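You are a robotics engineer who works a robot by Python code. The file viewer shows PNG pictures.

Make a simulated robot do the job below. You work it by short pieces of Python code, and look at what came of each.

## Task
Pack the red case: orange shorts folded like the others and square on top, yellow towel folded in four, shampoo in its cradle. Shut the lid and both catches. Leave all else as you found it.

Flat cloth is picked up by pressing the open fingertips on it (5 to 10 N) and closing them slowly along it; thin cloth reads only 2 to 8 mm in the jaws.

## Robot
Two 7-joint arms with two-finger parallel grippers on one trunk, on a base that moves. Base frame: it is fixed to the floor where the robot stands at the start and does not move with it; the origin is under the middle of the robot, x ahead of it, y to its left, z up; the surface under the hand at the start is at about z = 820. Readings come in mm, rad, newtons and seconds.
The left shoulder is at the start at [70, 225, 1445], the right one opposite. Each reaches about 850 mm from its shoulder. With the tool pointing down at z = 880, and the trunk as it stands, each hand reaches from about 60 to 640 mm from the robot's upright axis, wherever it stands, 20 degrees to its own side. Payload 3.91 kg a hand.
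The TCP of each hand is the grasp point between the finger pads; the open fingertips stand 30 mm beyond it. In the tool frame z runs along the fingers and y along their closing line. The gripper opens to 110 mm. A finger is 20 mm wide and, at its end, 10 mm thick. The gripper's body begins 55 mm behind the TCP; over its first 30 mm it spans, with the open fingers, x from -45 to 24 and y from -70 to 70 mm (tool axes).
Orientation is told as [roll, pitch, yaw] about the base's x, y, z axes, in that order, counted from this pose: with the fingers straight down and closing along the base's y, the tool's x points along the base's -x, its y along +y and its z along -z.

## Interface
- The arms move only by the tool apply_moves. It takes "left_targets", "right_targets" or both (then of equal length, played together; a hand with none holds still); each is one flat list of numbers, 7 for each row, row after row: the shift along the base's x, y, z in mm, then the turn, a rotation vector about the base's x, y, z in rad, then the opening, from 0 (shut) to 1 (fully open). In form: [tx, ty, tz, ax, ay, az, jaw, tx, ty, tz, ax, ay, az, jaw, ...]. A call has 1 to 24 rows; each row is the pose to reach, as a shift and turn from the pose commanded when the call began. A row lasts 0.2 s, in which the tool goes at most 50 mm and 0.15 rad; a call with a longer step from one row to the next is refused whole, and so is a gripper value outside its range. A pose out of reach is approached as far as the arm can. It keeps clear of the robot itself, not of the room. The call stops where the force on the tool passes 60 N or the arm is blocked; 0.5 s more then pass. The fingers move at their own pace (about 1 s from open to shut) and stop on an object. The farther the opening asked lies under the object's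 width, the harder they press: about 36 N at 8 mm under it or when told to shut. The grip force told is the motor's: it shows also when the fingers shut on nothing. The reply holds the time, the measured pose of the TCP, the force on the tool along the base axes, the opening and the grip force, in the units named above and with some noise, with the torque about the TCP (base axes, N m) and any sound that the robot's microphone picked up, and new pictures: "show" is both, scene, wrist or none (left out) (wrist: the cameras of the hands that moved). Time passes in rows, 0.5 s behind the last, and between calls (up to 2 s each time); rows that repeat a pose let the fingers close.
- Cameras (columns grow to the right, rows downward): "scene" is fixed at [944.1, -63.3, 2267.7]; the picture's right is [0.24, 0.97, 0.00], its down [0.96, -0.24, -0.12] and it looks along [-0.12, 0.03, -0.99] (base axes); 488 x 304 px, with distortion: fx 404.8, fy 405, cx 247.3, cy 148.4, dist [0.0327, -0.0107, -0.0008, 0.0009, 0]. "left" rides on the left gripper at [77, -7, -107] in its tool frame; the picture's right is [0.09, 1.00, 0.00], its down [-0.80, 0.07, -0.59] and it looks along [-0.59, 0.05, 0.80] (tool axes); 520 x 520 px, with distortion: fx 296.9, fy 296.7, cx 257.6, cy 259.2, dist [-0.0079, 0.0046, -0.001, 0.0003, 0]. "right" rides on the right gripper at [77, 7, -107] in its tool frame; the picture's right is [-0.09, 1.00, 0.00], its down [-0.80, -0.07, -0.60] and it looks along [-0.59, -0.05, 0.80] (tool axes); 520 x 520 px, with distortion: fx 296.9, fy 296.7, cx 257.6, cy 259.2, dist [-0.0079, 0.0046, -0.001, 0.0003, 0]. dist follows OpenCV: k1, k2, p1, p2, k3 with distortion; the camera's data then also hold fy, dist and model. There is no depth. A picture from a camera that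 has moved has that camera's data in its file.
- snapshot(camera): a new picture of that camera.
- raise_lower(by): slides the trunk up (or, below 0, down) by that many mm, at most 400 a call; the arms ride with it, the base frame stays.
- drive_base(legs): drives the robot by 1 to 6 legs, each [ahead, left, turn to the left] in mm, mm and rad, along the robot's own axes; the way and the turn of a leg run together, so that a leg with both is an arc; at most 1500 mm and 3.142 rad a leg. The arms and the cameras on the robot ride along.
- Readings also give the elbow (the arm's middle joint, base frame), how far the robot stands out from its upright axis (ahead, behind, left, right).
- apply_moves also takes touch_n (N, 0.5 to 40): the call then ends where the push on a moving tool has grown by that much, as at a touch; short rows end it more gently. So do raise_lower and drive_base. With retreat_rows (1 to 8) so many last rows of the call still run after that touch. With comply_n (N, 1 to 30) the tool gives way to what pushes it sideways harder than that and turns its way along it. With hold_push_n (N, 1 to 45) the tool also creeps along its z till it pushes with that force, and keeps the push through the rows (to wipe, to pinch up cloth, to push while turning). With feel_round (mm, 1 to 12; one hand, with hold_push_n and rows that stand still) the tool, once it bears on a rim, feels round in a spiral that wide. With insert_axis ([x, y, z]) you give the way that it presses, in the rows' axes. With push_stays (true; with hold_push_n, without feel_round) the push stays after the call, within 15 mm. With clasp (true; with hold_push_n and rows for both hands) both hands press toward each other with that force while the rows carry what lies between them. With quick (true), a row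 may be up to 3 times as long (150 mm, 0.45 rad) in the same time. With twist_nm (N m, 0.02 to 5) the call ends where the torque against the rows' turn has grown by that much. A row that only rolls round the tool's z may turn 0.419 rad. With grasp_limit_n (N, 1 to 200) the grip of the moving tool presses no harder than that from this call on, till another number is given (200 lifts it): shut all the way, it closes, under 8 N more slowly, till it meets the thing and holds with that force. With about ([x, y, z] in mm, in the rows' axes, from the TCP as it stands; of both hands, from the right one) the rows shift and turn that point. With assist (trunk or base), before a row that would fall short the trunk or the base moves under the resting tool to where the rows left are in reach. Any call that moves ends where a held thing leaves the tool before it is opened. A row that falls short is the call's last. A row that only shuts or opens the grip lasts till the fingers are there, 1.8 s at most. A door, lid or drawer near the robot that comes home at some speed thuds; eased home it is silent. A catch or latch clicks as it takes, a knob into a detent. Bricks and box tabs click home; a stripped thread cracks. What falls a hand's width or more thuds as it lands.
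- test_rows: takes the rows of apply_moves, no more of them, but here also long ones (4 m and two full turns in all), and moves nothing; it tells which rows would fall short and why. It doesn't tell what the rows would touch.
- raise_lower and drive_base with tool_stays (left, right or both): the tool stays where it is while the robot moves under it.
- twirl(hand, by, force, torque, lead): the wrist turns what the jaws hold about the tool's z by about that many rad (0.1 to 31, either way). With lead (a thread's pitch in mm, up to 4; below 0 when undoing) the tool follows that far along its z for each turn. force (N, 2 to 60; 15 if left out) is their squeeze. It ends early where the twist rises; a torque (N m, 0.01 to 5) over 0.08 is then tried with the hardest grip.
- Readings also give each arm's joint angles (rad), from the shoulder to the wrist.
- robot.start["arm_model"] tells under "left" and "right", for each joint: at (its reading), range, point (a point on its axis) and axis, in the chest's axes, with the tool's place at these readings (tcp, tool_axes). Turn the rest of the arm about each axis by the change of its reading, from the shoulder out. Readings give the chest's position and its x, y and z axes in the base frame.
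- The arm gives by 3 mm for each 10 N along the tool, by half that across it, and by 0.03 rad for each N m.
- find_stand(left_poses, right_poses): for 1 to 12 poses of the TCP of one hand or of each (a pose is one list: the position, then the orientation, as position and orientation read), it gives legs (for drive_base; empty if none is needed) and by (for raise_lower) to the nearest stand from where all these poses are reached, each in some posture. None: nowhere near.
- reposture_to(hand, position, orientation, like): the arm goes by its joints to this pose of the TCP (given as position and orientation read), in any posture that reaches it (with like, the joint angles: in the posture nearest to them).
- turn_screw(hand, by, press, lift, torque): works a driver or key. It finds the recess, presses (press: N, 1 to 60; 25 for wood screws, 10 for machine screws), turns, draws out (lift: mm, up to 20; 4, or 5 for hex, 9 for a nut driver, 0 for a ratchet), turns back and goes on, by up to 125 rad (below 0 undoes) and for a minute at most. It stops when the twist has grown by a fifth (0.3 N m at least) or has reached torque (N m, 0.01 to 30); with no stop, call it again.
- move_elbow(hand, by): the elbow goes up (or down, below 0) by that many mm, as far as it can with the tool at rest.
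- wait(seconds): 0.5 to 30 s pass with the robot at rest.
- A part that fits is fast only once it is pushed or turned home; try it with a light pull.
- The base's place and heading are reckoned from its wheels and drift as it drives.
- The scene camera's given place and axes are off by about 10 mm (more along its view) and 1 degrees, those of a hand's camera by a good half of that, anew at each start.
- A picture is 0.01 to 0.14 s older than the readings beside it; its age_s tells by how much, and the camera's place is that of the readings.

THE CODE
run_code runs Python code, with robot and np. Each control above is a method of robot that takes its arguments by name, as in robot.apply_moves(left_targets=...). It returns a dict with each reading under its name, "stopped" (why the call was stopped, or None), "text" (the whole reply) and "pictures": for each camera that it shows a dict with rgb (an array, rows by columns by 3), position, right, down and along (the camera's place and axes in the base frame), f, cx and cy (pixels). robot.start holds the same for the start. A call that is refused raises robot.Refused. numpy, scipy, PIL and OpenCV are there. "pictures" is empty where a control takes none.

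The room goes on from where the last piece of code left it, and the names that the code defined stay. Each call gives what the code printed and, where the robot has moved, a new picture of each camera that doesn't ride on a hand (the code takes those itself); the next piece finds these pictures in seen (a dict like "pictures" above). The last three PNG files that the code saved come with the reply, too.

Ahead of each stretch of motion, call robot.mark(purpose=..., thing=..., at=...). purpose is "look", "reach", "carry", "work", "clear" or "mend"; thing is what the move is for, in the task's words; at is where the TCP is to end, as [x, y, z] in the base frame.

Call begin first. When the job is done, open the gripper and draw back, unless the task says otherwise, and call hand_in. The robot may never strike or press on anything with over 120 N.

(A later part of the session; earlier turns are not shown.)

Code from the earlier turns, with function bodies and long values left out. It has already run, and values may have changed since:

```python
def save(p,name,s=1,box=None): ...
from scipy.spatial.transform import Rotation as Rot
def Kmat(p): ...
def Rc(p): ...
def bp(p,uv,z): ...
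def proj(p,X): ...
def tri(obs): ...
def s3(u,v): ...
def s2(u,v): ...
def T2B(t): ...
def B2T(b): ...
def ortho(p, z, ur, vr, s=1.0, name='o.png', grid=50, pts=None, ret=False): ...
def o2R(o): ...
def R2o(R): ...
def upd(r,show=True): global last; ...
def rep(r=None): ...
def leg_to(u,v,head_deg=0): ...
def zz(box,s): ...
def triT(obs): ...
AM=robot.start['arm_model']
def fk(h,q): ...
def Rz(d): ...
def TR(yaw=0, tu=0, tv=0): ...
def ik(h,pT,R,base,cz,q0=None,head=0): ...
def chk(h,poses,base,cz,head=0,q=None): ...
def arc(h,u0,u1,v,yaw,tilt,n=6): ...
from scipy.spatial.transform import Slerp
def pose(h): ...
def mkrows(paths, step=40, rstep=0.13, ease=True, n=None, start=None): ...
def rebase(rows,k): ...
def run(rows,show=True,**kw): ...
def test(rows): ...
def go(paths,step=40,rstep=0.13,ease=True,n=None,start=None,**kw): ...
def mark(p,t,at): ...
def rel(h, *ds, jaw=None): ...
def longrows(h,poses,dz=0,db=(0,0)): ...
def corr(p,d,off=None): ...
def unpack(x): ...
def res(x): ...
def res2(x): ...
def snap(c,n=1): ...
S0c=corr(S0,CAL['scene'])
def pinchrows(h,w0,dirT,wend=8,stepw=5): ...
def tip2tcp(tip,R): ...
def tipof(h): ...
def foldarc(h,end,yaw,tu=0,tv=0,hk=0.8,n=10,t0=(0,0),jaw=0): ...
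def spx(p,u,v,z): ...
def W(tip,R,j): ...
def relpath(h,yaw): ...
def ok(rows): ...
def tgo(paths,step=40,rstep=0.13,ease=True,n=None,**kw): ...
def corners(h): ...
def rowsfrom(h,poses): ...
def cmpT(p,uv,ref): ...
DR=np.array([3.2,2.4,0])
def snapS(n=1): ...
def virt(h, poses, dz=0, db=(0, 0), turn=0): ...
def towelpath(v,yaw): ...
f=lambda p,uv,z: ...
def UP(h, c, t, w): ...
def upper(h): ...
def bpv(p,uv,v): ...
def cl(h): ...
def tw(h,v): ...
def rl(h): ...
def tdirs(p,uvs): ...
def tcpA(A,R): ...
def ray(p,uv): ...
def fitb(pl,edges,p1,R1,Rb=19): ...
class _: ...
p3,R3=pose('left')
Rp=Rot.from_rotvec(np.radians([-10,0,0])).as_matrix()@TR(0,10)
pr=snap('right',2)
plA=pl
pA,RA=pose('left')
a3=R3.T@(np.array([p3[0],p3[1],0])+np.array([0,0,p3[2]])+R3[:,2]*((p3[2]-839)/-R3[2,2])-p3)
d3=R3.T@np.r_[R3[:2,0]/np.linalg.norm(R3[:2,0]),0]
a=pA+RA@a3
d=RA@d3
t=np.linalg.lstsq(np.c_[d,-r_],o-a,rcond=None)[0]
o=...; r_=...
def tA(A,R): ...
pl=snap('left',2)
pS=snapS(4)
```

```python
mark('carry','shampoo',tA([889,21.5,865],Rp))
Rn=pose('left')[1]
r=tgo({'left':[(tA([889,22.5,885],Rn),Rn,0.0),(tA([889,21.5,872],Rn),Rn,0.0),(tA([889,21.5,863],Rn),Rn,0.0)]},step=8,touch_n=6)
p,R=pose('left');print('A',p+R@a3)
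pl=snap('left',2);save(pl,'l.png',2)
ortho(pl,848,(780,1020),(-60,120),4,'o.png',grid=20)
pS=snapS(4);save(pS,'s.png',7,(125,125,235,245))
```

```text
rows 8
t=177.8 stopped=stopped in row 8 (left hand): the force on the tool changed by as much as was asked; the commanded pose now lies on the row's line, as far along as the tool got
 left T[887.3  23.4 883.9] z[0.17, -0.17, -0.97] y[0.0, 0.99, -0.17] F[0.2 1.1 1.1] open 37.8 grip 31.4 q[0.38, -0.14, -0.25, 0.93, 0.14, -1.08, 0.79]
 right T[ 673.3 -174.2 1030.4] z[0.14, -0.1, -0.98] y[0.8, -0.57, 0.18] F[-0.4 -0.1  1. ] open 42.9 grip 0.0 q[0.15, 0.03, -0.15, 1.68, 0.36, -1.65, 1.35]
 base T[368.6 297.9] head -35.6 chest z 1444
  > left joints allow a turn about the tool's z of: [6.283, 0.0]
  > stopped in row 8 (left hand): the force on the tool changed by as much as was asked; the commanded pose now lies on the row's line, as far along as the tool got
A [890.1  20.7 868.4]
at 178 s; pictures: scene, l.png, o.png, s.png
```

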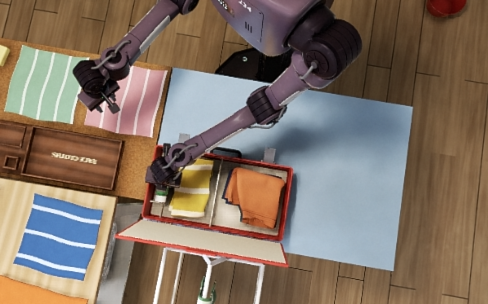

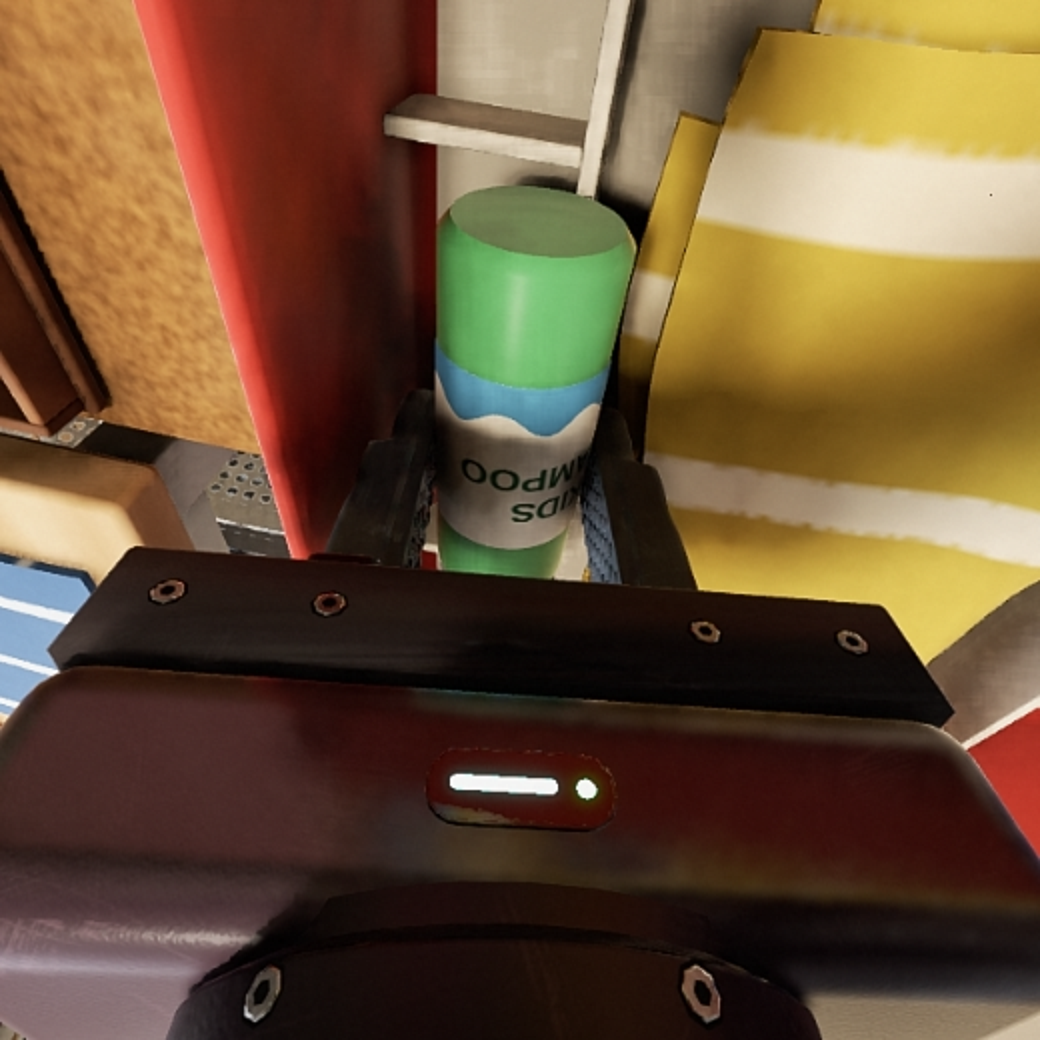

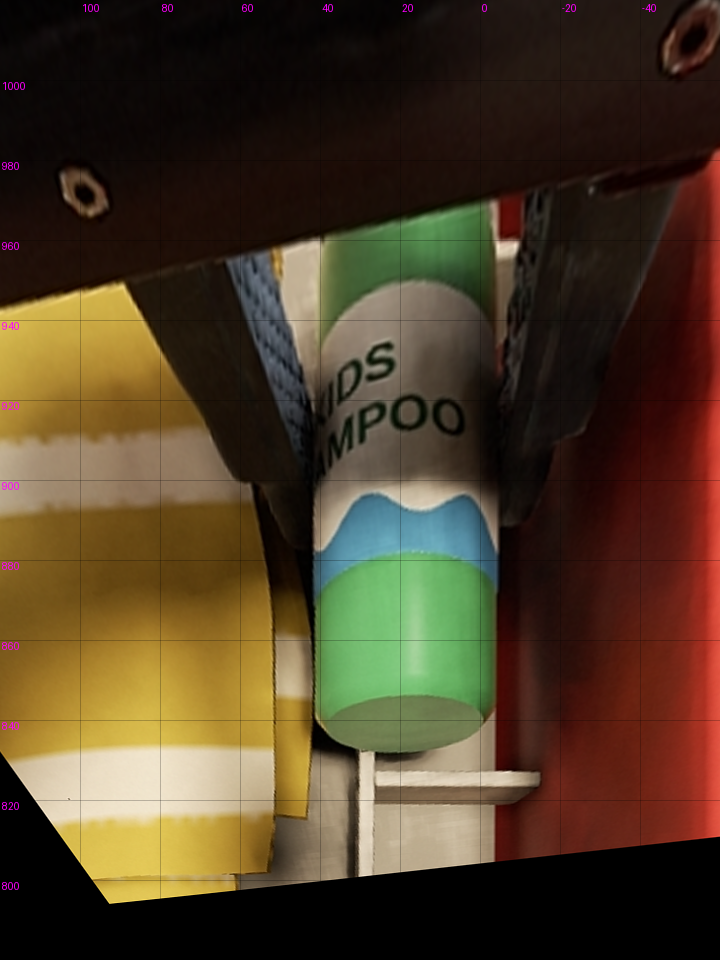

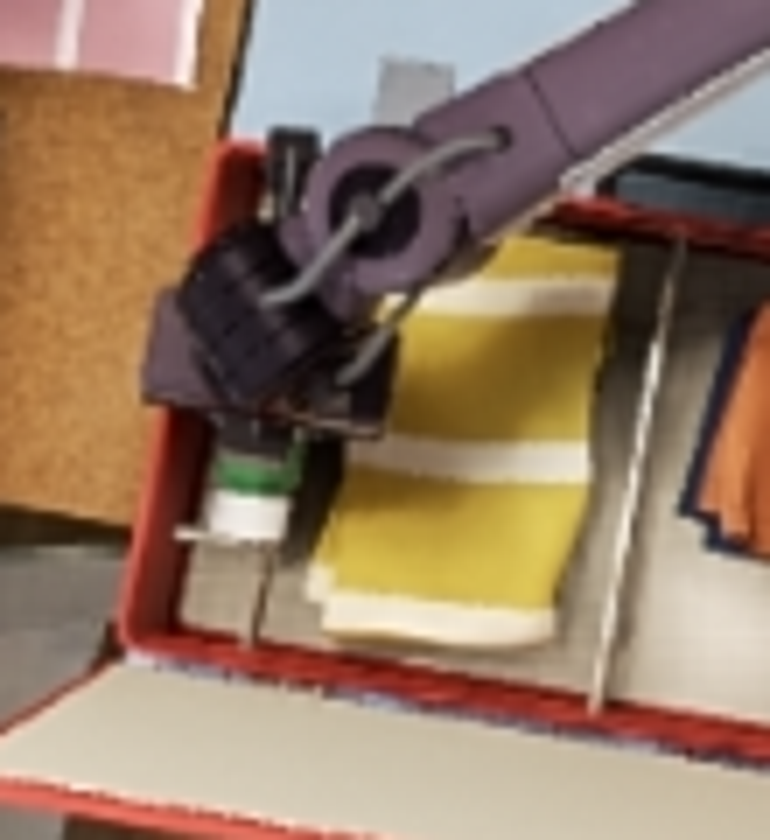

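```python
mark('clear','shampoo',[875,45,960])
r=run({'left':rel('left',(-1.3,0,-0.5,0.0),(-1.3,0.5,-0.5,0.395),(-1.3,0.5,-0.5,0.395),(-1.3,0.5,-0.5,0.395),
   (-1.3,0.7,5,0.395),(-1.3,1,11,0.395),(-1.3,1.5,18,0.395),(-2,3,28,0.395),(-5,10,50,0.395),(-10,20,72,0.395))})
pl=snap('left',2);save(pl,'l.png',2)
pS=snapS(4);save(pS,'s.png',7,(125,125,235,245))
```

```text
rows 10
t=180.7 stopped=None
 left T[876.   45.  956.5] z[0.18, -0.17, -0.97] y[0.0, 0.99, -0.17] F[0.7 0.6 1.7] open 43.8 grip 0.1 q[0.25, -0.08, -0.3, 1.32, 0.18, -1.33, 0.76]
 right T[ 672.8 -173.6 1030.6] z[0.14, -0.1, -0.98] y[0.8, -0.57, 0.17] F[ 0.4 -0.2  0.8] open 42.9 grip 0.0 q[0.15, 0.03, -0.15, 1.67, 0.36, -1.65, 1.35]
 base T[368.6 297.9] head -35.6 chest z 1444
  > left joints allow a turn about the tool's z of: [6.283, -0.349]
at 181 s; pictures: scene, l.png, s.png
```

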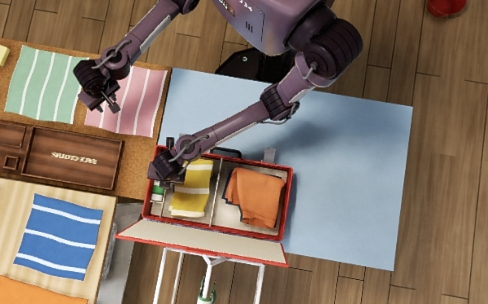

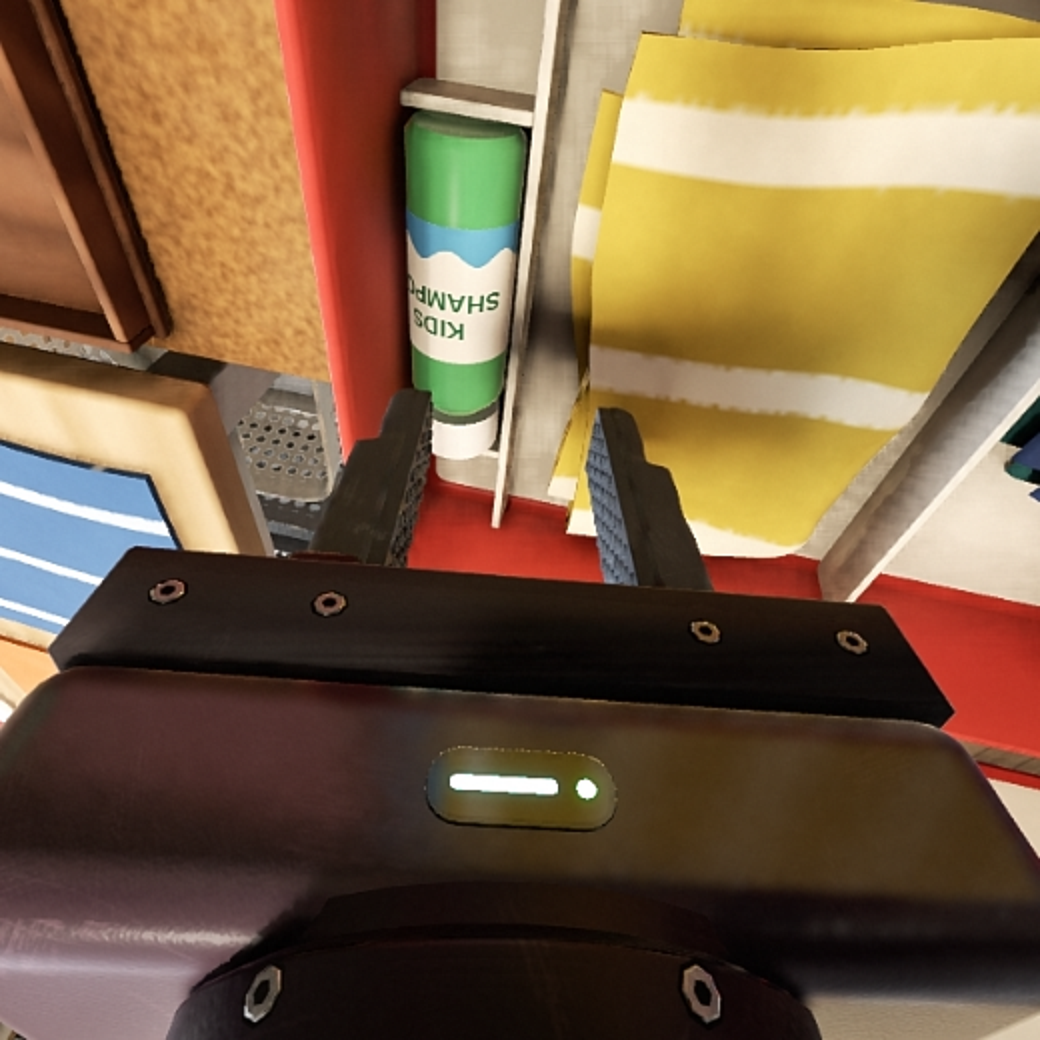

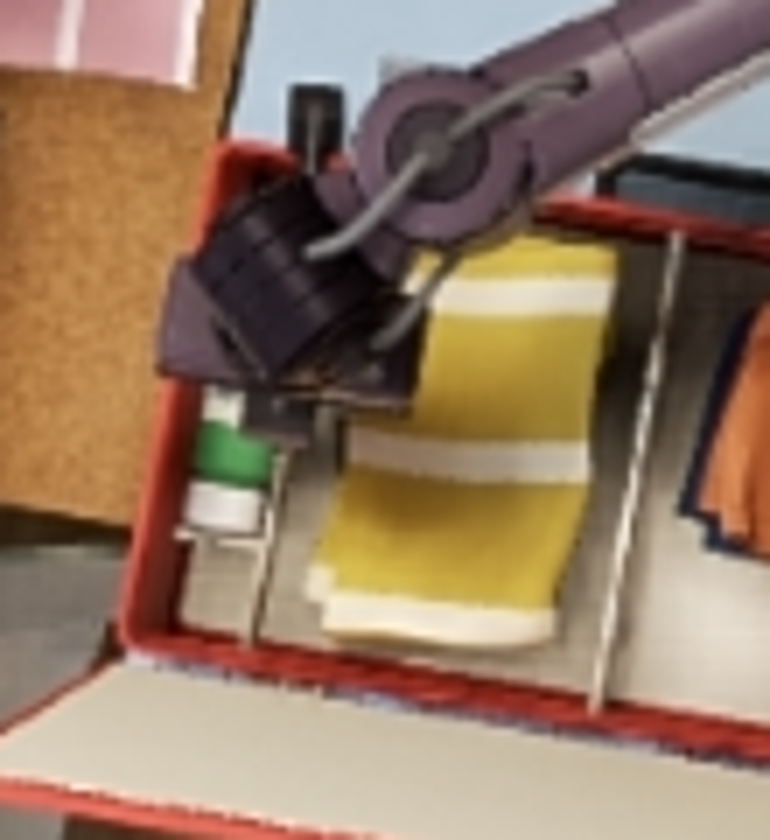

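```python
plC=pl
for (l,rr) in [((404,150),(524,150)),((412,370),(503,370))]:
    o,r1=ray(pl,s2(*l));_,r2=ray(pl,s2(*rr));n=np.array([1.,0,0])
    q1=r1-(r1@n)*n;q2=r2-(r2@n)*n;q1/=np.linalg.norm(q1);q2/=np.linalg.norm(q2)
    h=np.arccos(q1@q2)/2;m=(q1+q2)/np.linalg.norm(q1+q2);print('axis',o+m*19/np.sin(h))
pS=snapS(8)
save(pS,'s.png',7,(105,195,305,280))
ortho(pS,849,(780,1020),(-60,120),4,'o.png',grid=20)
save(S0c,'s0.png',7,(105,195,305,280))
print(DR)
```

```text
axis [777.9   4.8 846.6]
axis [777.9   4.2 845.7]
[3.2 2.4 0. ]
at 181 s; pictures: s.png, o.png, s0.png
```

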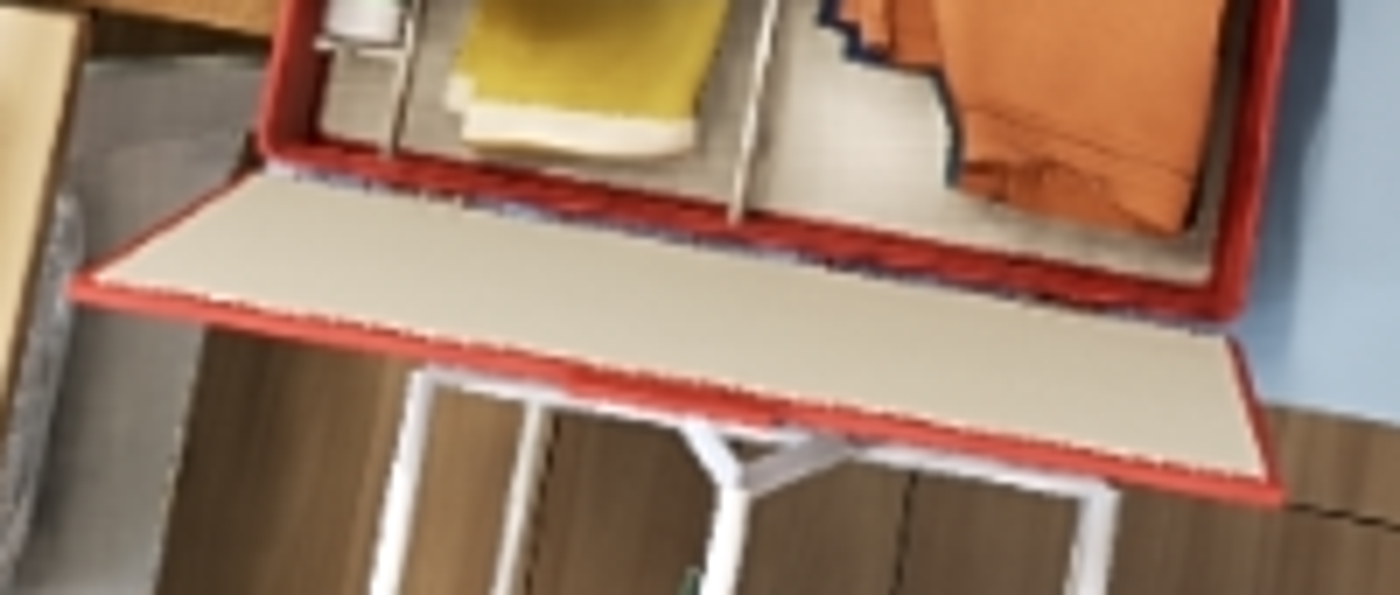

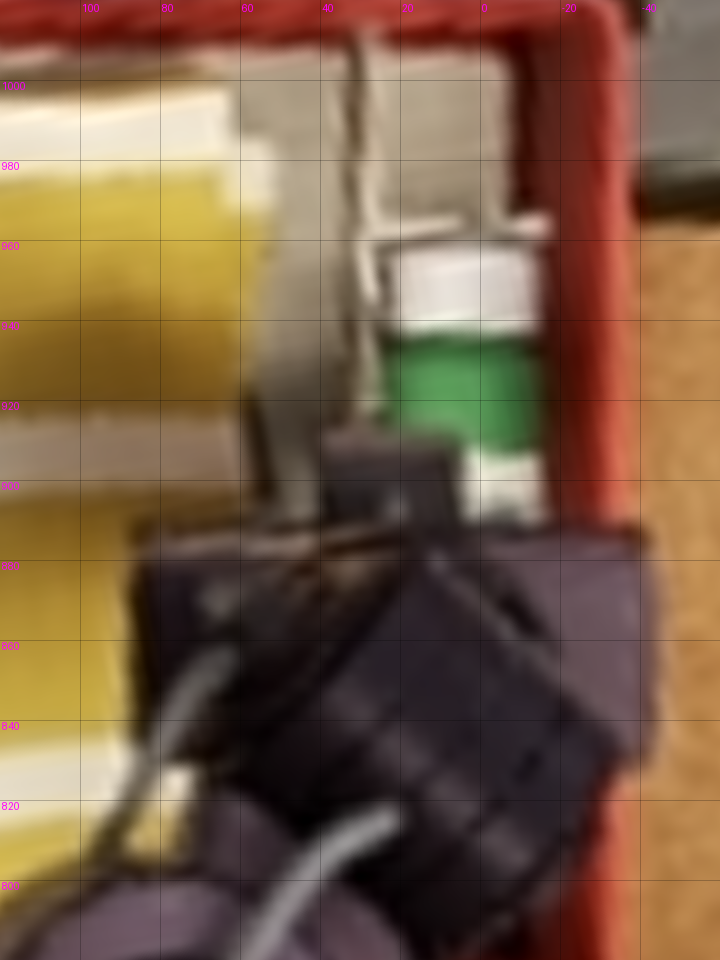

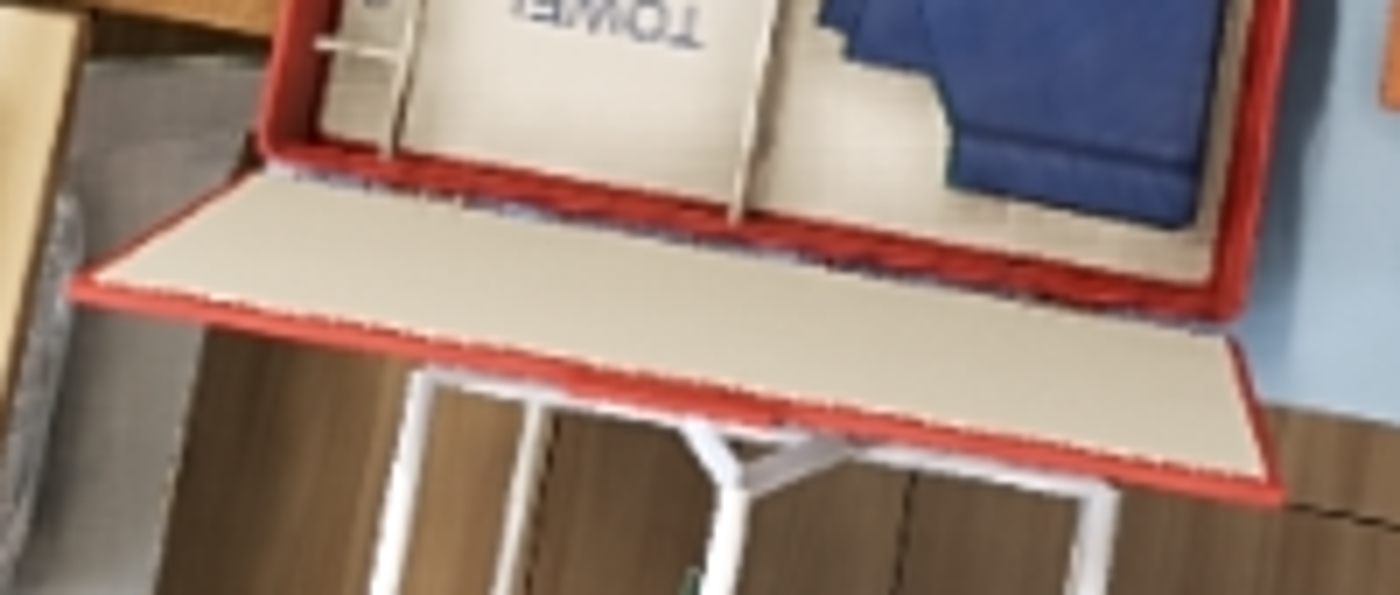

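```python
DR=np.array([-0.8,1.5,0.])
pS=snapS(8)
for j in robot.start['arm_model']['left']['joints'] if 'joints' in robot.start['arm_model']['left'] else []: print(j)
print(robot.start['arm_model']['left'].keys())
Z=lambda x,y:(x/7+105-0.43,y/7+195-0.43)
def bu(p,uv,k,val):
    o,r_=ray(p,uv);return o+r_*(val-o[k])/r_[k]
print('top right corner',bu(pS,Z(72,290),1,-18),'top left',bu(pS,Z(1280,494),1,448))
print('bottom right',bu(pS,Z(248,170),1,-18),'bottom left',bu(pS,Z(1238,338),1,448))
for z in (1160,1175,1190): print(z,bu(pS,Z(566,380),2,z),bu(pS,Z(778,415),2,z))
print('case corners',bu(pS,Z(260,140),2,910),bu(pS,Z(1250,305),2,910))
```

```text
dict_keys(['at', 'range', 'point', 'axis', 'slides', 'tcp', 'tool_axes'])
top right corner [1051.9  -18.  1160. ] top left [1051.2  448.  1165.4]
bottom right [1018.4  -18.   930.5] bottom left [1020.2  448.   919.7]
1160 [1054.7  174.  1160. ] [1054.4  255.9 1160. ]
1175 [1052.5  175.9 1175. ] [1052.2  256.7 1175. ]
1190 [1050.3  177.8 1190. ] [1050.   257.5 1190. ]
case corners [1005.7  -20.3  910. ] [1005.2  452.2  910. ]
at 181 s; pictures: none, as the robot has not moved
```

```python
print(np.round(AM['left']['range'],2).tolist())
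HU,HZ=1012.,914.
def lidpose(al,beta,side=1,rt=256,vt=225,off=0,H=None,dl=0):
    # fingertip centre at radius rt, offset off along the lid's outer normal; dl = tool's extra pitch
    hu,hz=H or (HU,HZ)
    a=np.radians(al);b=np.radians(beta)
    er=np.array([-np.cos(a),0,np.sin(a)]);n=np.array([np.sin(a),0,np.cos(a)]);v=np.array([0,1.,0])
    tip=np.array([hu,vt,hz])+rt*er+off*n
    a=np.radians(al+dl);er=np.array([-np.cos(a),0,np.sin(a)])
    z=-np.cos(b)*er-np.sin(b)*v;x=side*(np.sin(b)*er-np.cos(b)*v);y=np.cross(z,x)
    R=np.c_[x,y,z];return tip-30*z,R
for side in (1,-1):
  for beta in (25,40,55):
    print('side',side,'beta',beta)
    P=[lidpose(99,beta,side,rt=300)]+[lidpose(al,beta,side) for al in (99,75,50,25,0)]
    chk('left',[(p.round(),R) for p,R in P],(368.6,297.9),1444,-35.6)
```

```text
[[-1.15, 2.97], [-0.4, 2.57], [-2.57, 2.57], [0.03, 2.51], [-1.47, 1.47], [-2.01, 2.01], [-3.0, 3.0]]
side 1 beta 25
l [1063.  238. 1237.] err 35.9 0.073 [0.87, -0.0, 0.61, 1.23, 0.0, -1.99, 1.82] elbow [ 761.  315. 1266.]
l [1056.  238. 1194.] err 19.2 0.042 [0.79, -0.04, 0.63, 1.29, 0.0, -1.99, 1.79] elbow [ 742.  317. 1246.]
l [ 939.  238. 1188.] err 0.0 0.000 [0.21, -0.12, 0.22, 2.07, 0.5, -1.88, 1.46] elbow [ 607.  376. 1157.]
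l [ 830.  238. 1131.] err 0.0 0.000 [-0.57, 0.05, -0.1, 2.42, 0.16, -1.05, 1.96] elbow [ 450.  542. 1180.]
l [ 755.  238. 1034.] err 0.0 0.000 [-0.66, 0.37, -0.64, 2.07, 0.86, -0.14, 1.85] elbow [ 483.  620. 1210.]
l [729. 238. 914.] err 0.0 0.000 [-0.47, 0.01, -0.53, 1.2, 0.93, 0.71, 2.01] elbow [ 456.  512. 1169.]
side 1 beta 40
l [1063.  244. 1233.] err 28.0 0.065 [0.91, -0.11, 0.88, 1.32, 0.0, -1.99, 1.71] elbow [ 748.  291. 1271.]
l [1056.  244. 1190.] err 13.3 0.032 [0.84, -0.14, 0.91, 1.35, 0.0, -1.99, 1.65] elbow [ 733.  292. 1256.]
l [ 940.  244. 1183.] err 0.0 0.000 [0.29, -0.24, 0.39, 2.03, 0.91, -1.95, 0.89] elbow [ 604.  337. 1169.]
l [ 833.  244. 1128.] err 38.6 0.154 [-0.07, -0.38, 0.13, 2.38, 1.45, -1.68, 0.19] elbow [ 495.  359. 1164.]
l [ 759.  244. 1032.] err 131.1 0.535 [-0.27, -0.38, -0.12, 2.49, 1.45, -1.45, 0.05] elbow [ 448.  387. 1172.]
l [733. 244. 914.] err 0.0 0.000 [-0.57, 0.14, -0.4, 1.34, 0.47, 0.78, 1.81] elbow [ 462.  559. 1183.]
side 1 beta 55
l [1062.  250. 1227.] err 25.5 0.061 [0.99, -0.18, 1.16, 1.35, 0.0, -1.99, 1.57] elbow [ 745.  270. 1290.]
l [1055.  250. 1184.] err 13.1 0.032 [0.94, -0.19, 1.2, 1.35, 0.0, -1.99, 1.51] elbow [ 736.  273. 1276.]
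l [ 941.  250. 1178.] err 14.2 0.064 [0.44, -0.38, 0.66, 1.93, 1.01, -1.99, 0.56] elbow [ 610.  288. 1195.]
l [ 836.  250. 1123.] err 40.0 0.192 [0.03, -0.38, 0.35, 2.26, 1.45, -1.99, -0.0] elbow [ 520.  346. 1164.]
l [ 764.  250. 1029.] err 117.7 0.525 [-0.11, -0.38, 0.32, 2.29, 1.45, -1.99, -0.38] elbow [ 489.  368. 1163.]
l [739. 250. 914.] err 23.6 0.055 [0.78, -0.32, 2.55, 1.25, 0.69, -1.99, -1.98] elbow [ 666.  268. 1228.]
side -1 beta 25
l [1063.  238. 1237.] err 35.8 0.073 [0.88, -0.0, 0.61, 1.23, 0.0, -1.99, -1.32] elbow [ 761.  315. 1266.]
l [1056.  238. 1194.] err 19.1 0.042 [0.79, -0.04, 0.63, 1.29, 0.0, -1.99, -1.35] elbow [ 742.  317. 1246.]
l [ 939.  238. 1188.] err 0.0 0.000 [0.21, -0.12, 0.22, 2.07, 0.49, -1.88, -1.68] elbow [ 607.  375. 1157.]
l [ 830.  238. 1131.] err 0.0 0.000 [-0.57, 0.08, -0.1, 2.42, 0.15, -1.05, -1.14] elbow [ 457.  550. 1181.]
l [ 755.  238. 1034.] err 0.0 0.000 [-0.65, 0.38, -0.66, 2.07, 0.87, -0.14, -1.28] elbow [ 488.  621. 1209.]
l [729. 238. 914.] err 0.0 0.000 [-0.46, 0.02, -0.56, 1.19, 0.97, 0.69, -1.11] elbow [ 461.  513. 1168.]
side -1 beta 40
l [1063.  244. 1233.] err 28.0 0.065 [0.91, -0.11, 0.88, 1.32, 0.0, -1.99, -1.44] elbow [ 748.  291. 1271.]
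l [1056.  244. 1190.] err 13.3 0.032 [0.84, -0.14, 0.91, 1.34, 0.0, -1.99, -1.49] elbow [ 733.  292. 1256.]
l [ 940.  244. 1183.] err 0.0 0.000 [0.29, -0.25, 0.4, 2.03, 0.89, -1.95, -2.24] elbow [ 603.  335. 1170.]
l [ 833.  244. 1128.] err 38.6 0.154 [-0.07, -0.38, 0.13, 2.38, 1.45, -1.68, -2.95] elbow [ 495.  359. 1164.]
l [ 759.  244. 1032.] err 129.8 0.540 [-0.31, -0.38, -0.24, 2.49, 1.41, -1.3, -2.98] elbow [ 438.  391. 1175.]
l [733. 244. 914.] err 0.0 0.000 [-0.54, 0.18, -0.47, 1.33, 0.58, 0.76, -1.26] elbow [ 472.  563. 1181.]
side -1 beta 55
l [1062.  250. 1227.] err 25.5 0.061 [1.0, -0.18, 1.16, 1.35, 0.0, -1.99, -1.57] elbow [ 745.  270. 1290.]
l [1055.  250. 1184.] err 13.1 0.031 [0.94, -0.19, 1.2, 1.35, 0.0, -1.99, -1.63] elbow [ 736.  273. 1276.]
l [ 941.  250. 1178.] err 14.2 0.063 [0.44, -0.38, 0.66, 1.93, 1.0, -1.99, -2.58] elbow [ 610.  288. 1195.]
l [ 836.  250. 1123.] err 50.8 0.204 [-0.01, -0.38, 0.3, 2.32, 1.4, -1.99, -2.98] elbow [ 512.  351. 1164.]
l [ 764.  250. 1029.] err 140.8 0.573 [-0.27, -0.38, -0.09, 2.49, 1.31, -1.62, -2.98] elbow [ 448.  388. 1172.]
l [739. 250. 914.] err 0.0 0.000 [-0.56, 0.3, -0.35, 1.37, 0.16, 0.81, -1.39] elbow [ 496.  594. 1189.]
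at 181 s; pictures: none, as the robot has not moved
```

```python
for beta in (-15,0,15):
  for side in (1,-1):
    print('side',side,'beta',beta)
    P=[lidpose(90,beta,side,rt=310,vt=216,dl=-25)]+[lidpose(al,beta,side,vt=216,dl=dl) for al,dl in ((99,-22),(85,-12),(70,0),(55,8),(40,12),(25,12),(12,10),(0,8))]
    P2=[(p.round(),R) for p,R in P]
    if side==1: chk('left',P2,(368.6,297.9),1444,-35.6)
    print(ok({'left':longrows('left',[(np.array([900,120,1100.]),Rz(45*side)@TR(0,10))]+P)}))
```

```text
side 1 beta -15
l [1000.  208. 1250.] err 23.8 0.078 [0.58, 0.38, -0.32, 1.71, 0.0, -1.99, 2.37] elbow [ 758.  433. 1220.]
l [1046.  208. 1195.] err 7.8 0.019 [0.69, 0.27, -0.22, 1.37, 0.0, -1.99, 2.23] elbow [ 766.  392. 1234.]
l [ 981.  208. 1197.] err 23.3 0.075 [0.49, 0.3, -0.27, 1.67, 0.0, -1.99, 2.35] elbow [ 733.  427. 1200.]
l [ 915.  208. 1182.] err 27.5 0.099 [0.31, 0.36, -0.36, 1.91, -0.0, -1.99, 2.5] elbow [ 702.  466. 1181.]
l [ 852.  208. 1150.] err 18.8 0.071 [0.22, 0.49, -0.58, 2.07, 0.0, -1.99, 2.78] elbow [ 698.  509. 1185.]
l [ 798.  208. 1101.] err 12.4 0.047 [0.58, 0.71, -1.32, 2.08, 0.43, -1.99, 2.98] elbow [ 775.  515. 1248.]
l [ 757.  208. 1040.] err 36.7 0.129 [1.02, 0.47, -2.15, 1.82, 1.06, -1.99, 2.98] elbow [ 816.  414. 1292.]
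l [735. 208. 978.] err 70.7 0.141 [0.83, 0.11, -2.37, 1.21, 1.26, -1.99, 2.98] elbow [ 742.  339. 1232.]
l [727. 208. 918.] err 15.4 0.030 [0.25, -0.31, -2.55, 0.05, 1.45, -1.94, 2.85] elbow [ 543.  332. 1168.]
TEST(10 rows): left hand would fall short: row 2, 3, 4, 5, 6, 7, 8, 9, 10 (row 2: joint 6 at its end (1 is at the shoulder); short by 116.0 mm and 0.524 rad; no clear posture reaches the last pose from here; it does with the base -100.0 mm ahead and 0.0 to the left; it does with the tool turned by [-0.07, 0.035, -0.524] rad about the base axes; with assist the robot looks for a place from which the rows are in reach)
False
side -1 beta -15
TEST(10 rows): left hand would fall short: row 8, 9, 10 (row 8: the arm would meet the robot's body; short by 15.0 mm and 0.052 rad; no clear posture reaches the last pose from here; it does with the base -100.0 mm ahead and 0.0 to the left; it does with the tool turned by [0.035, 0.262, 0.017] rad about the base axes; with assist the robot looks for a place from which the rows are in reach)
False
side 1 beta 0
l [ 999.  216. 1251.] err 0.0 0.000 [0.49, 0.32, -0.18, 1.86, 0.22, -1.98, 2.08] elbow [ 736.  432. 1202.]
l [1045.  216. 1196.] err 0.0 0.000 [0.58, 0.19, -0.01, 1.53, 0.15, -1.93, 1.98] elbow [ 738.  390. 1210.]
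l [ 981.  216. 1198.] err 0.0 0.000 [0.4, 0.21, -0.09, 1.82, 0.13, -1.98, 2.11] elbow [ 703.  419. 1182.]
l [ 914.  216. 1183.] err 0.0 0.000 [0.22, 0.28, -0.22, 2.05, 0.16, -1.98, 2.25] elbow [ 673.  462. 1167.]
l [ 852.  216. 1150.] err 0.0 0.000 [0.15, 0.57, -0.58, 2.21, 0.4, -1.87, 2.46] elbow [ 694.  540. 1192.]
l [ 797.  216. 1102.] err 0.0 0.000 [0.85, 0.83, -1.73, 2.21, 0.89, -1.82, 2.82] elbow [ 811.  524. 1299.]
l [ 756.  216. 1040.] err 20.8 0.077 [1.26, 0.3, -2.55, 1.92, 1.42, -1.99, 2.98] elbow [ 825.  355. 1340.]
l [734. 216. 978.] err 57.7 0.169 [0.97, 0.1, -2.55, 1.41, 1.38, -1.99, 2.98] elbow [ 763.  324. 1262.]
l [726. 216. 918.] err 34.4 0.072 [0.17, -0.26, -2.5, 0.05, 1.45, -1.62, 2.96] elbow [ 535.  356. 1159.]
TEST(10 rows): left hand would fall short: row 8, 9, 10 (row 8: joint 3, 7 at its end (1 is at the shoulder); short by 33.0 mm and 0.122 rad; the last pose is in reach with the trunk moved by -50.0 mm; with assist the robot looks for a place from which the rows are in reach)
False
side -1 beta 0
TEST(10 rows): left hand would fall short: row 8, 9, 10 (row 8: joint 5, 7 at its end (1 is at the shoulder); short by 31.0 mm and 0.105 rad; the last pose is in reach with the trunk moved by -50.0 mm; with assist the robot looks for a place from which the rows are in reach)
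False
side 1 beta 15
l [1000.  224. 1250.] err 0.0 0.000 [0.39, 0.12, 0.06, 1.95, 0.36, -1.87, 1.74] elbow [ 690.  401. 1178.]
l [1046.  224. 1195.] err 0.0 0.000 [0.53, 0.04, 0.23, 1.62, 0.27, -1.85, 1.68] elbow [ 706.  363. 1197.]
l [ 981.  224. 1197.] err 0.0 0.000 [0.32, 0.03, 0.13, 1.91, 0.28, -1.87, 1.77] elbow [ 658.  390. 1167.]
l [ 915.  224. 1182.] err 0.0 0.000 [0.09, 0.07, -0.01, 2.14, 0.33, -1.82, 1.86] elbow [ 610.  436. 1149.]
l [ 852.  224. 1150.] err 0.0 0.000 [-0.14, 0.35, -0.32, 2.31, 0.62, -1.6, 1.96] elbow [ 599.  537. 1160.]
l [ 798.  224. 1101.] err 0.0 0.000 [0.4, 0.95, -1.41, 2.32, 1.11, -1.38, 2.45] elbow [ 758.  590. 1270.]
l [ 757.  224. 1040.] err 0.0 0.000 [-0.48, 0.29, -0.78, 2.11, 1.15, -0.49, 1.69] elbow [ 502.  577. 1179.]
l [735. 224. 978.] err 0.0 0.000 [-0.56, 0.13, -0.72, 1.75, 1.04, 0.02, 1.82] elbow [ 457.  554. 1182.]
l [727. 224. 918.] err 0.0 0.000 [-0.46, -0.06, -0.59, 1.26, 1.05, 0.49, 1.99] elbow [ 446.  491. 1169.]
True
side -1 beta 15
TEST(10 rows): left hand would fall short: row 8, 9, 10 (row 8: joint 3, 5, 7 at its end (1 is at the shoulder); short by 40.0 mm and 0.157 rad; another posture of the arm reaches the last pose; with assist the robot looks for a place from which the rows are in reach)
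False
at 181 s; pictures: scene
```

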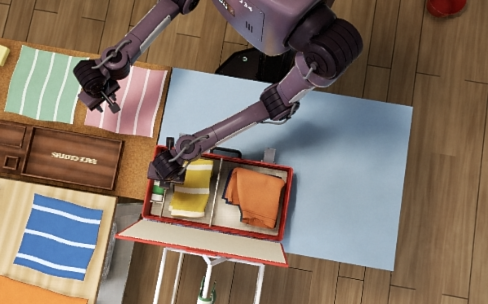

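```python
BE=18
pp,Rpp=lidpose(89,BE,1,rt=305,vt=216,dl=-22);print(pp,pp+30*Rpp[:,2],Rpp[:,2])
Rm=Slerp([0,1],Rot.from_matrix([pose('left')[1],Rpp]))
mark('reach','lid',lidpose(99,BE,1,vt=216,dl=-22)[0])
path={'left':[(np.array([885,110,1075.]),Rm(0.4).as_matrix(),0.4),(np.array([935,190,1195.]),Rm(0.85).as_matrix(),0.4),(pp,Rpp,0.4)]}
r=tgo(path,step=42,rstep=0.13)
pl=snap('left',3);save(pl,'l.png',2);plD=pl
pS=snapS(4);save(pS,'s.png',7,(105,170,305,280))
```

```text
[ 995.5  225.3 1245.2] [1006.7  216.  1219. ] [ 0.4 -0.3 -0.9]
rows 14
t=184.5 stopped=None
 left T[ 996.5  224.9 1243.6] z[0.37, -0.31, -0.87] y[-0.92, -0.01, -0.39] F[0.9 0.6 2.5] open 43.8 grip 0.0 q[0.39, 0.19, 0.01, 1.96, 0.73, -1.92, 1.46]
 right T[ 673.6 -173.2 1030.7] z[0.14, -0.1, -0.98] y[0.8, -0.57, 0.17] F[ 0.8 -0.2  1.5] open 42.9 grip 0.0 q[0.15, 0.03, -0.15, 1.68, 0.36, -1.65, 1.35]
 base T[368.6 297.9] head -35.6 chest z 1444
  > left joints allow a turn about the tool's z of: [1.222, -1.745]
at 185 s; pictures: scene, l.png, s.png
```

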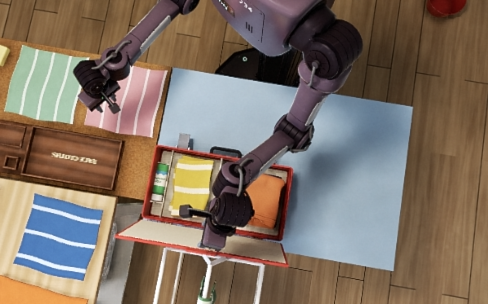

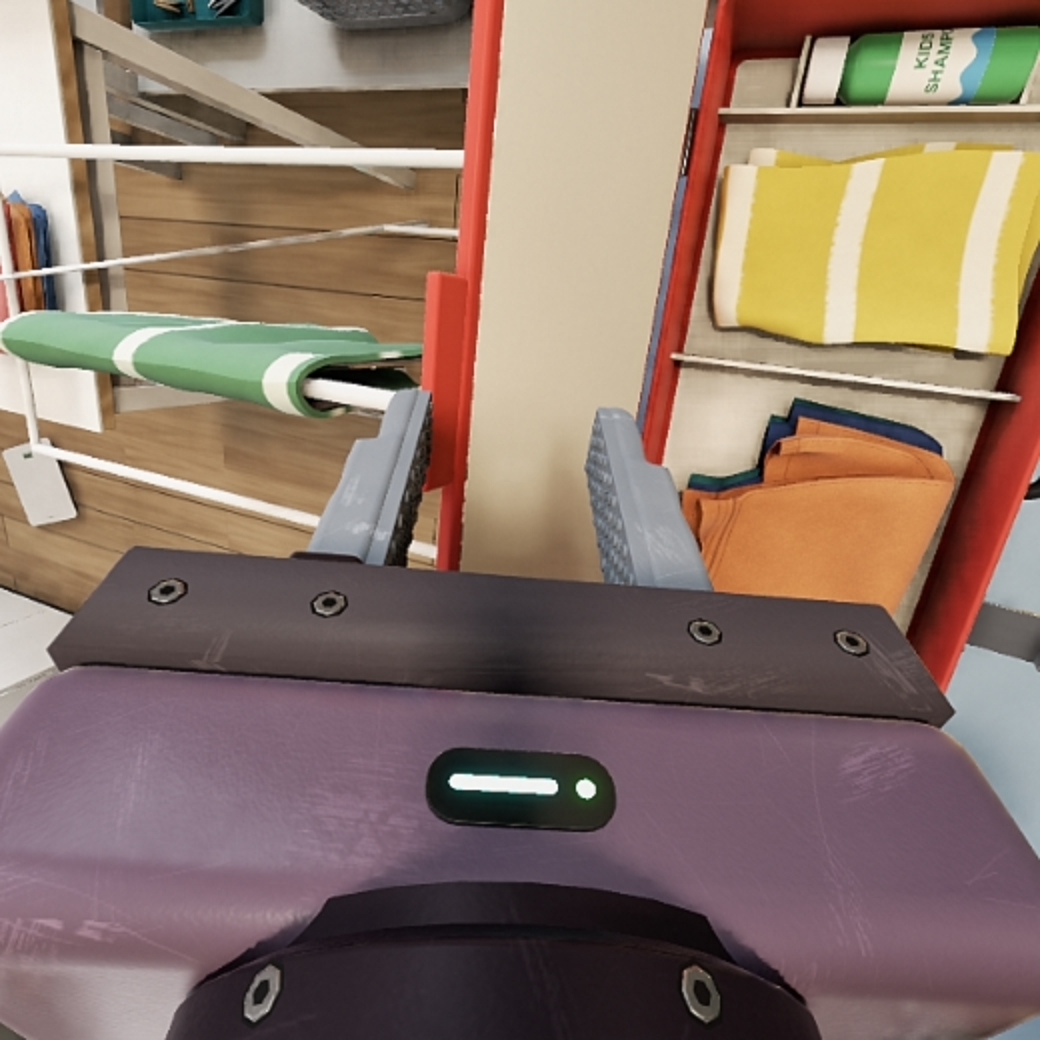

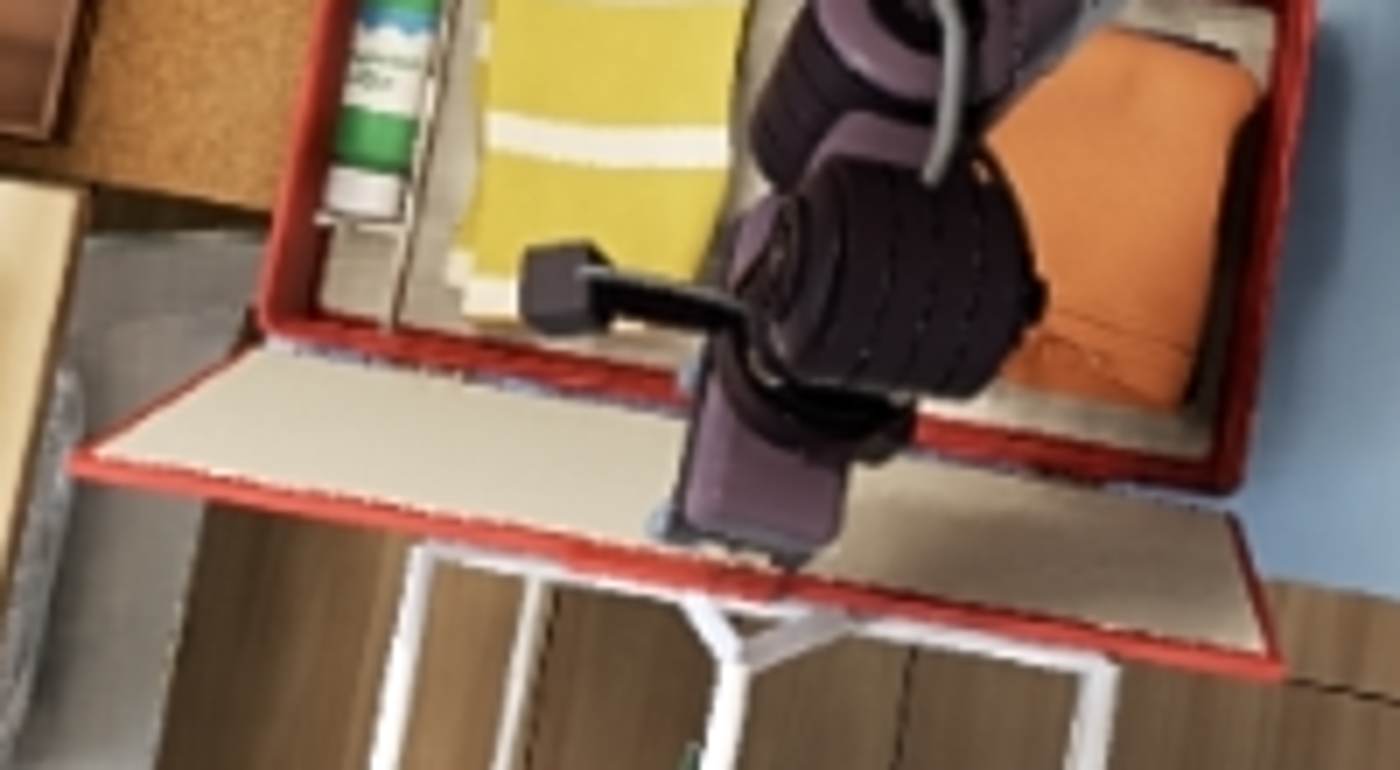

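```python
save(pl,'a.png',6,(195,120,275,290))
save(pl,'b.png',6,(310,0,390,170))
for nm,uv in [('R top outer',(427,272)),('R top inner',(441,274)),('R base inner',(467,281)),('L base inner',(453,484)),('lid outer edge',(457,265)),('lid inner edge',(474,265)),('lining',(483,265))]:
    print(nm,[bu(pl,s2(*uv),2,z)[:2].round(1).tolist() for z in (1150,1160,1170,1180,1190)])
for nm,uv in [('hinge knuckle',(690,140)),('lid bottom',(677,180)),('case back outer',(688,180)),('case back inner',(700,180))]:
    print(nm,[bu(pl,s2(*uv),2,z)[:2].round(1).tolist() for z in (905,912,920,930)])
```

```text
R top outer [[1075.6, 172.6], [1069.8, 173.2], [1064.0, 173.9], [1058.2, 174.5], [1052.4, 175.1]]
R top inner [[1069.4, 172.9], [1063.9, 173.5], [1058.4, 174.1], [1052.9, 174.7], [1047.4, 175.3]]
R base inner [[1058.0, 174.6], [1053.0, 175.2], [1048.0, 175.7], [1043.0, 176.2], [1038.0, 176.7]]
L base inner [[1057.9, 255.5], [1052.9, 252.3], [1047.9, 249.1], [1042.9, 246.0], [1038.0, 242.8]]
lid outer edge [[1062.7, 169.2], [1057.5, 170.0], [1052.3, 170.8], [1047.1, 171.6], [1041.9, 172.3]]
lid inner edge [[1055.5, 168.8], [1050.6, 169.6], [1045.8, 170.4], [1040.9, 171.2], [1036.0, 172.0]]
lining [[1051.8, 168.5], [1047.1, 169.3], [1042.4, 170.2], [1037.7, 171.0], [1033.0, 171.8]]
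hinge knuckle [[1021.7, 61.6], [1020.6, 63.5], [1019.4, 65.6], [1017.8, 68.3]]
lid bottom [[1025.9, 85.6], [1024.7, 87.1], [1023.4, 88.8], [1021.7, 91.0]]
case back outer [[1018.5, 85.4], [1017.5, 86.9], [1016.3, 88.7], [1014.8, 90.8]]
case back inner [[1010.6, 85.2], [1009.6, 86.8], [1008.6, 88.5], [1007.2, 90.7]]
at 185 s; pictures: a.png, b.png
```

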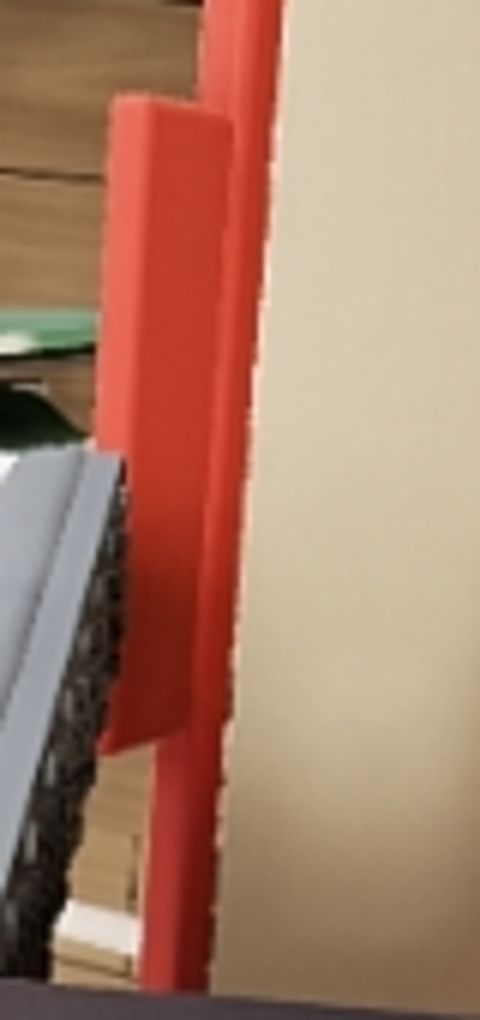

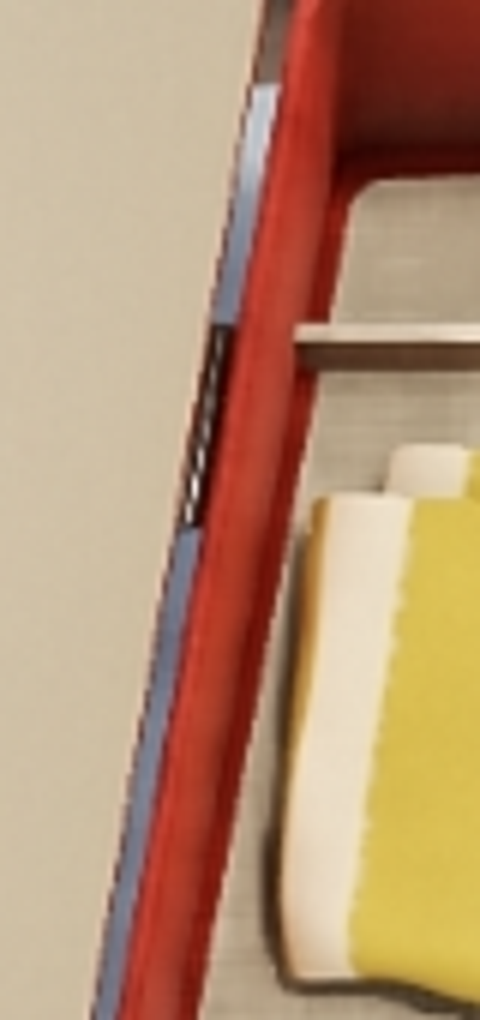

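```python
A=ortho(pl,910,(740,1060),(-40,460),2.2,ret=True,grid=0)
ortho(pl,910,(740,1060),(-40,460),2.2,'a.png',grid=20)
ortho(snapS(6),910,(700,1060),(-40,460),2.2,'b.png',grid=20)
ortho(plA,910,(740,1060),(-40,460),2.2,'c.png',grid=20)
```

```text
at 185 s; pictures: a.png, b.png, c.png
```

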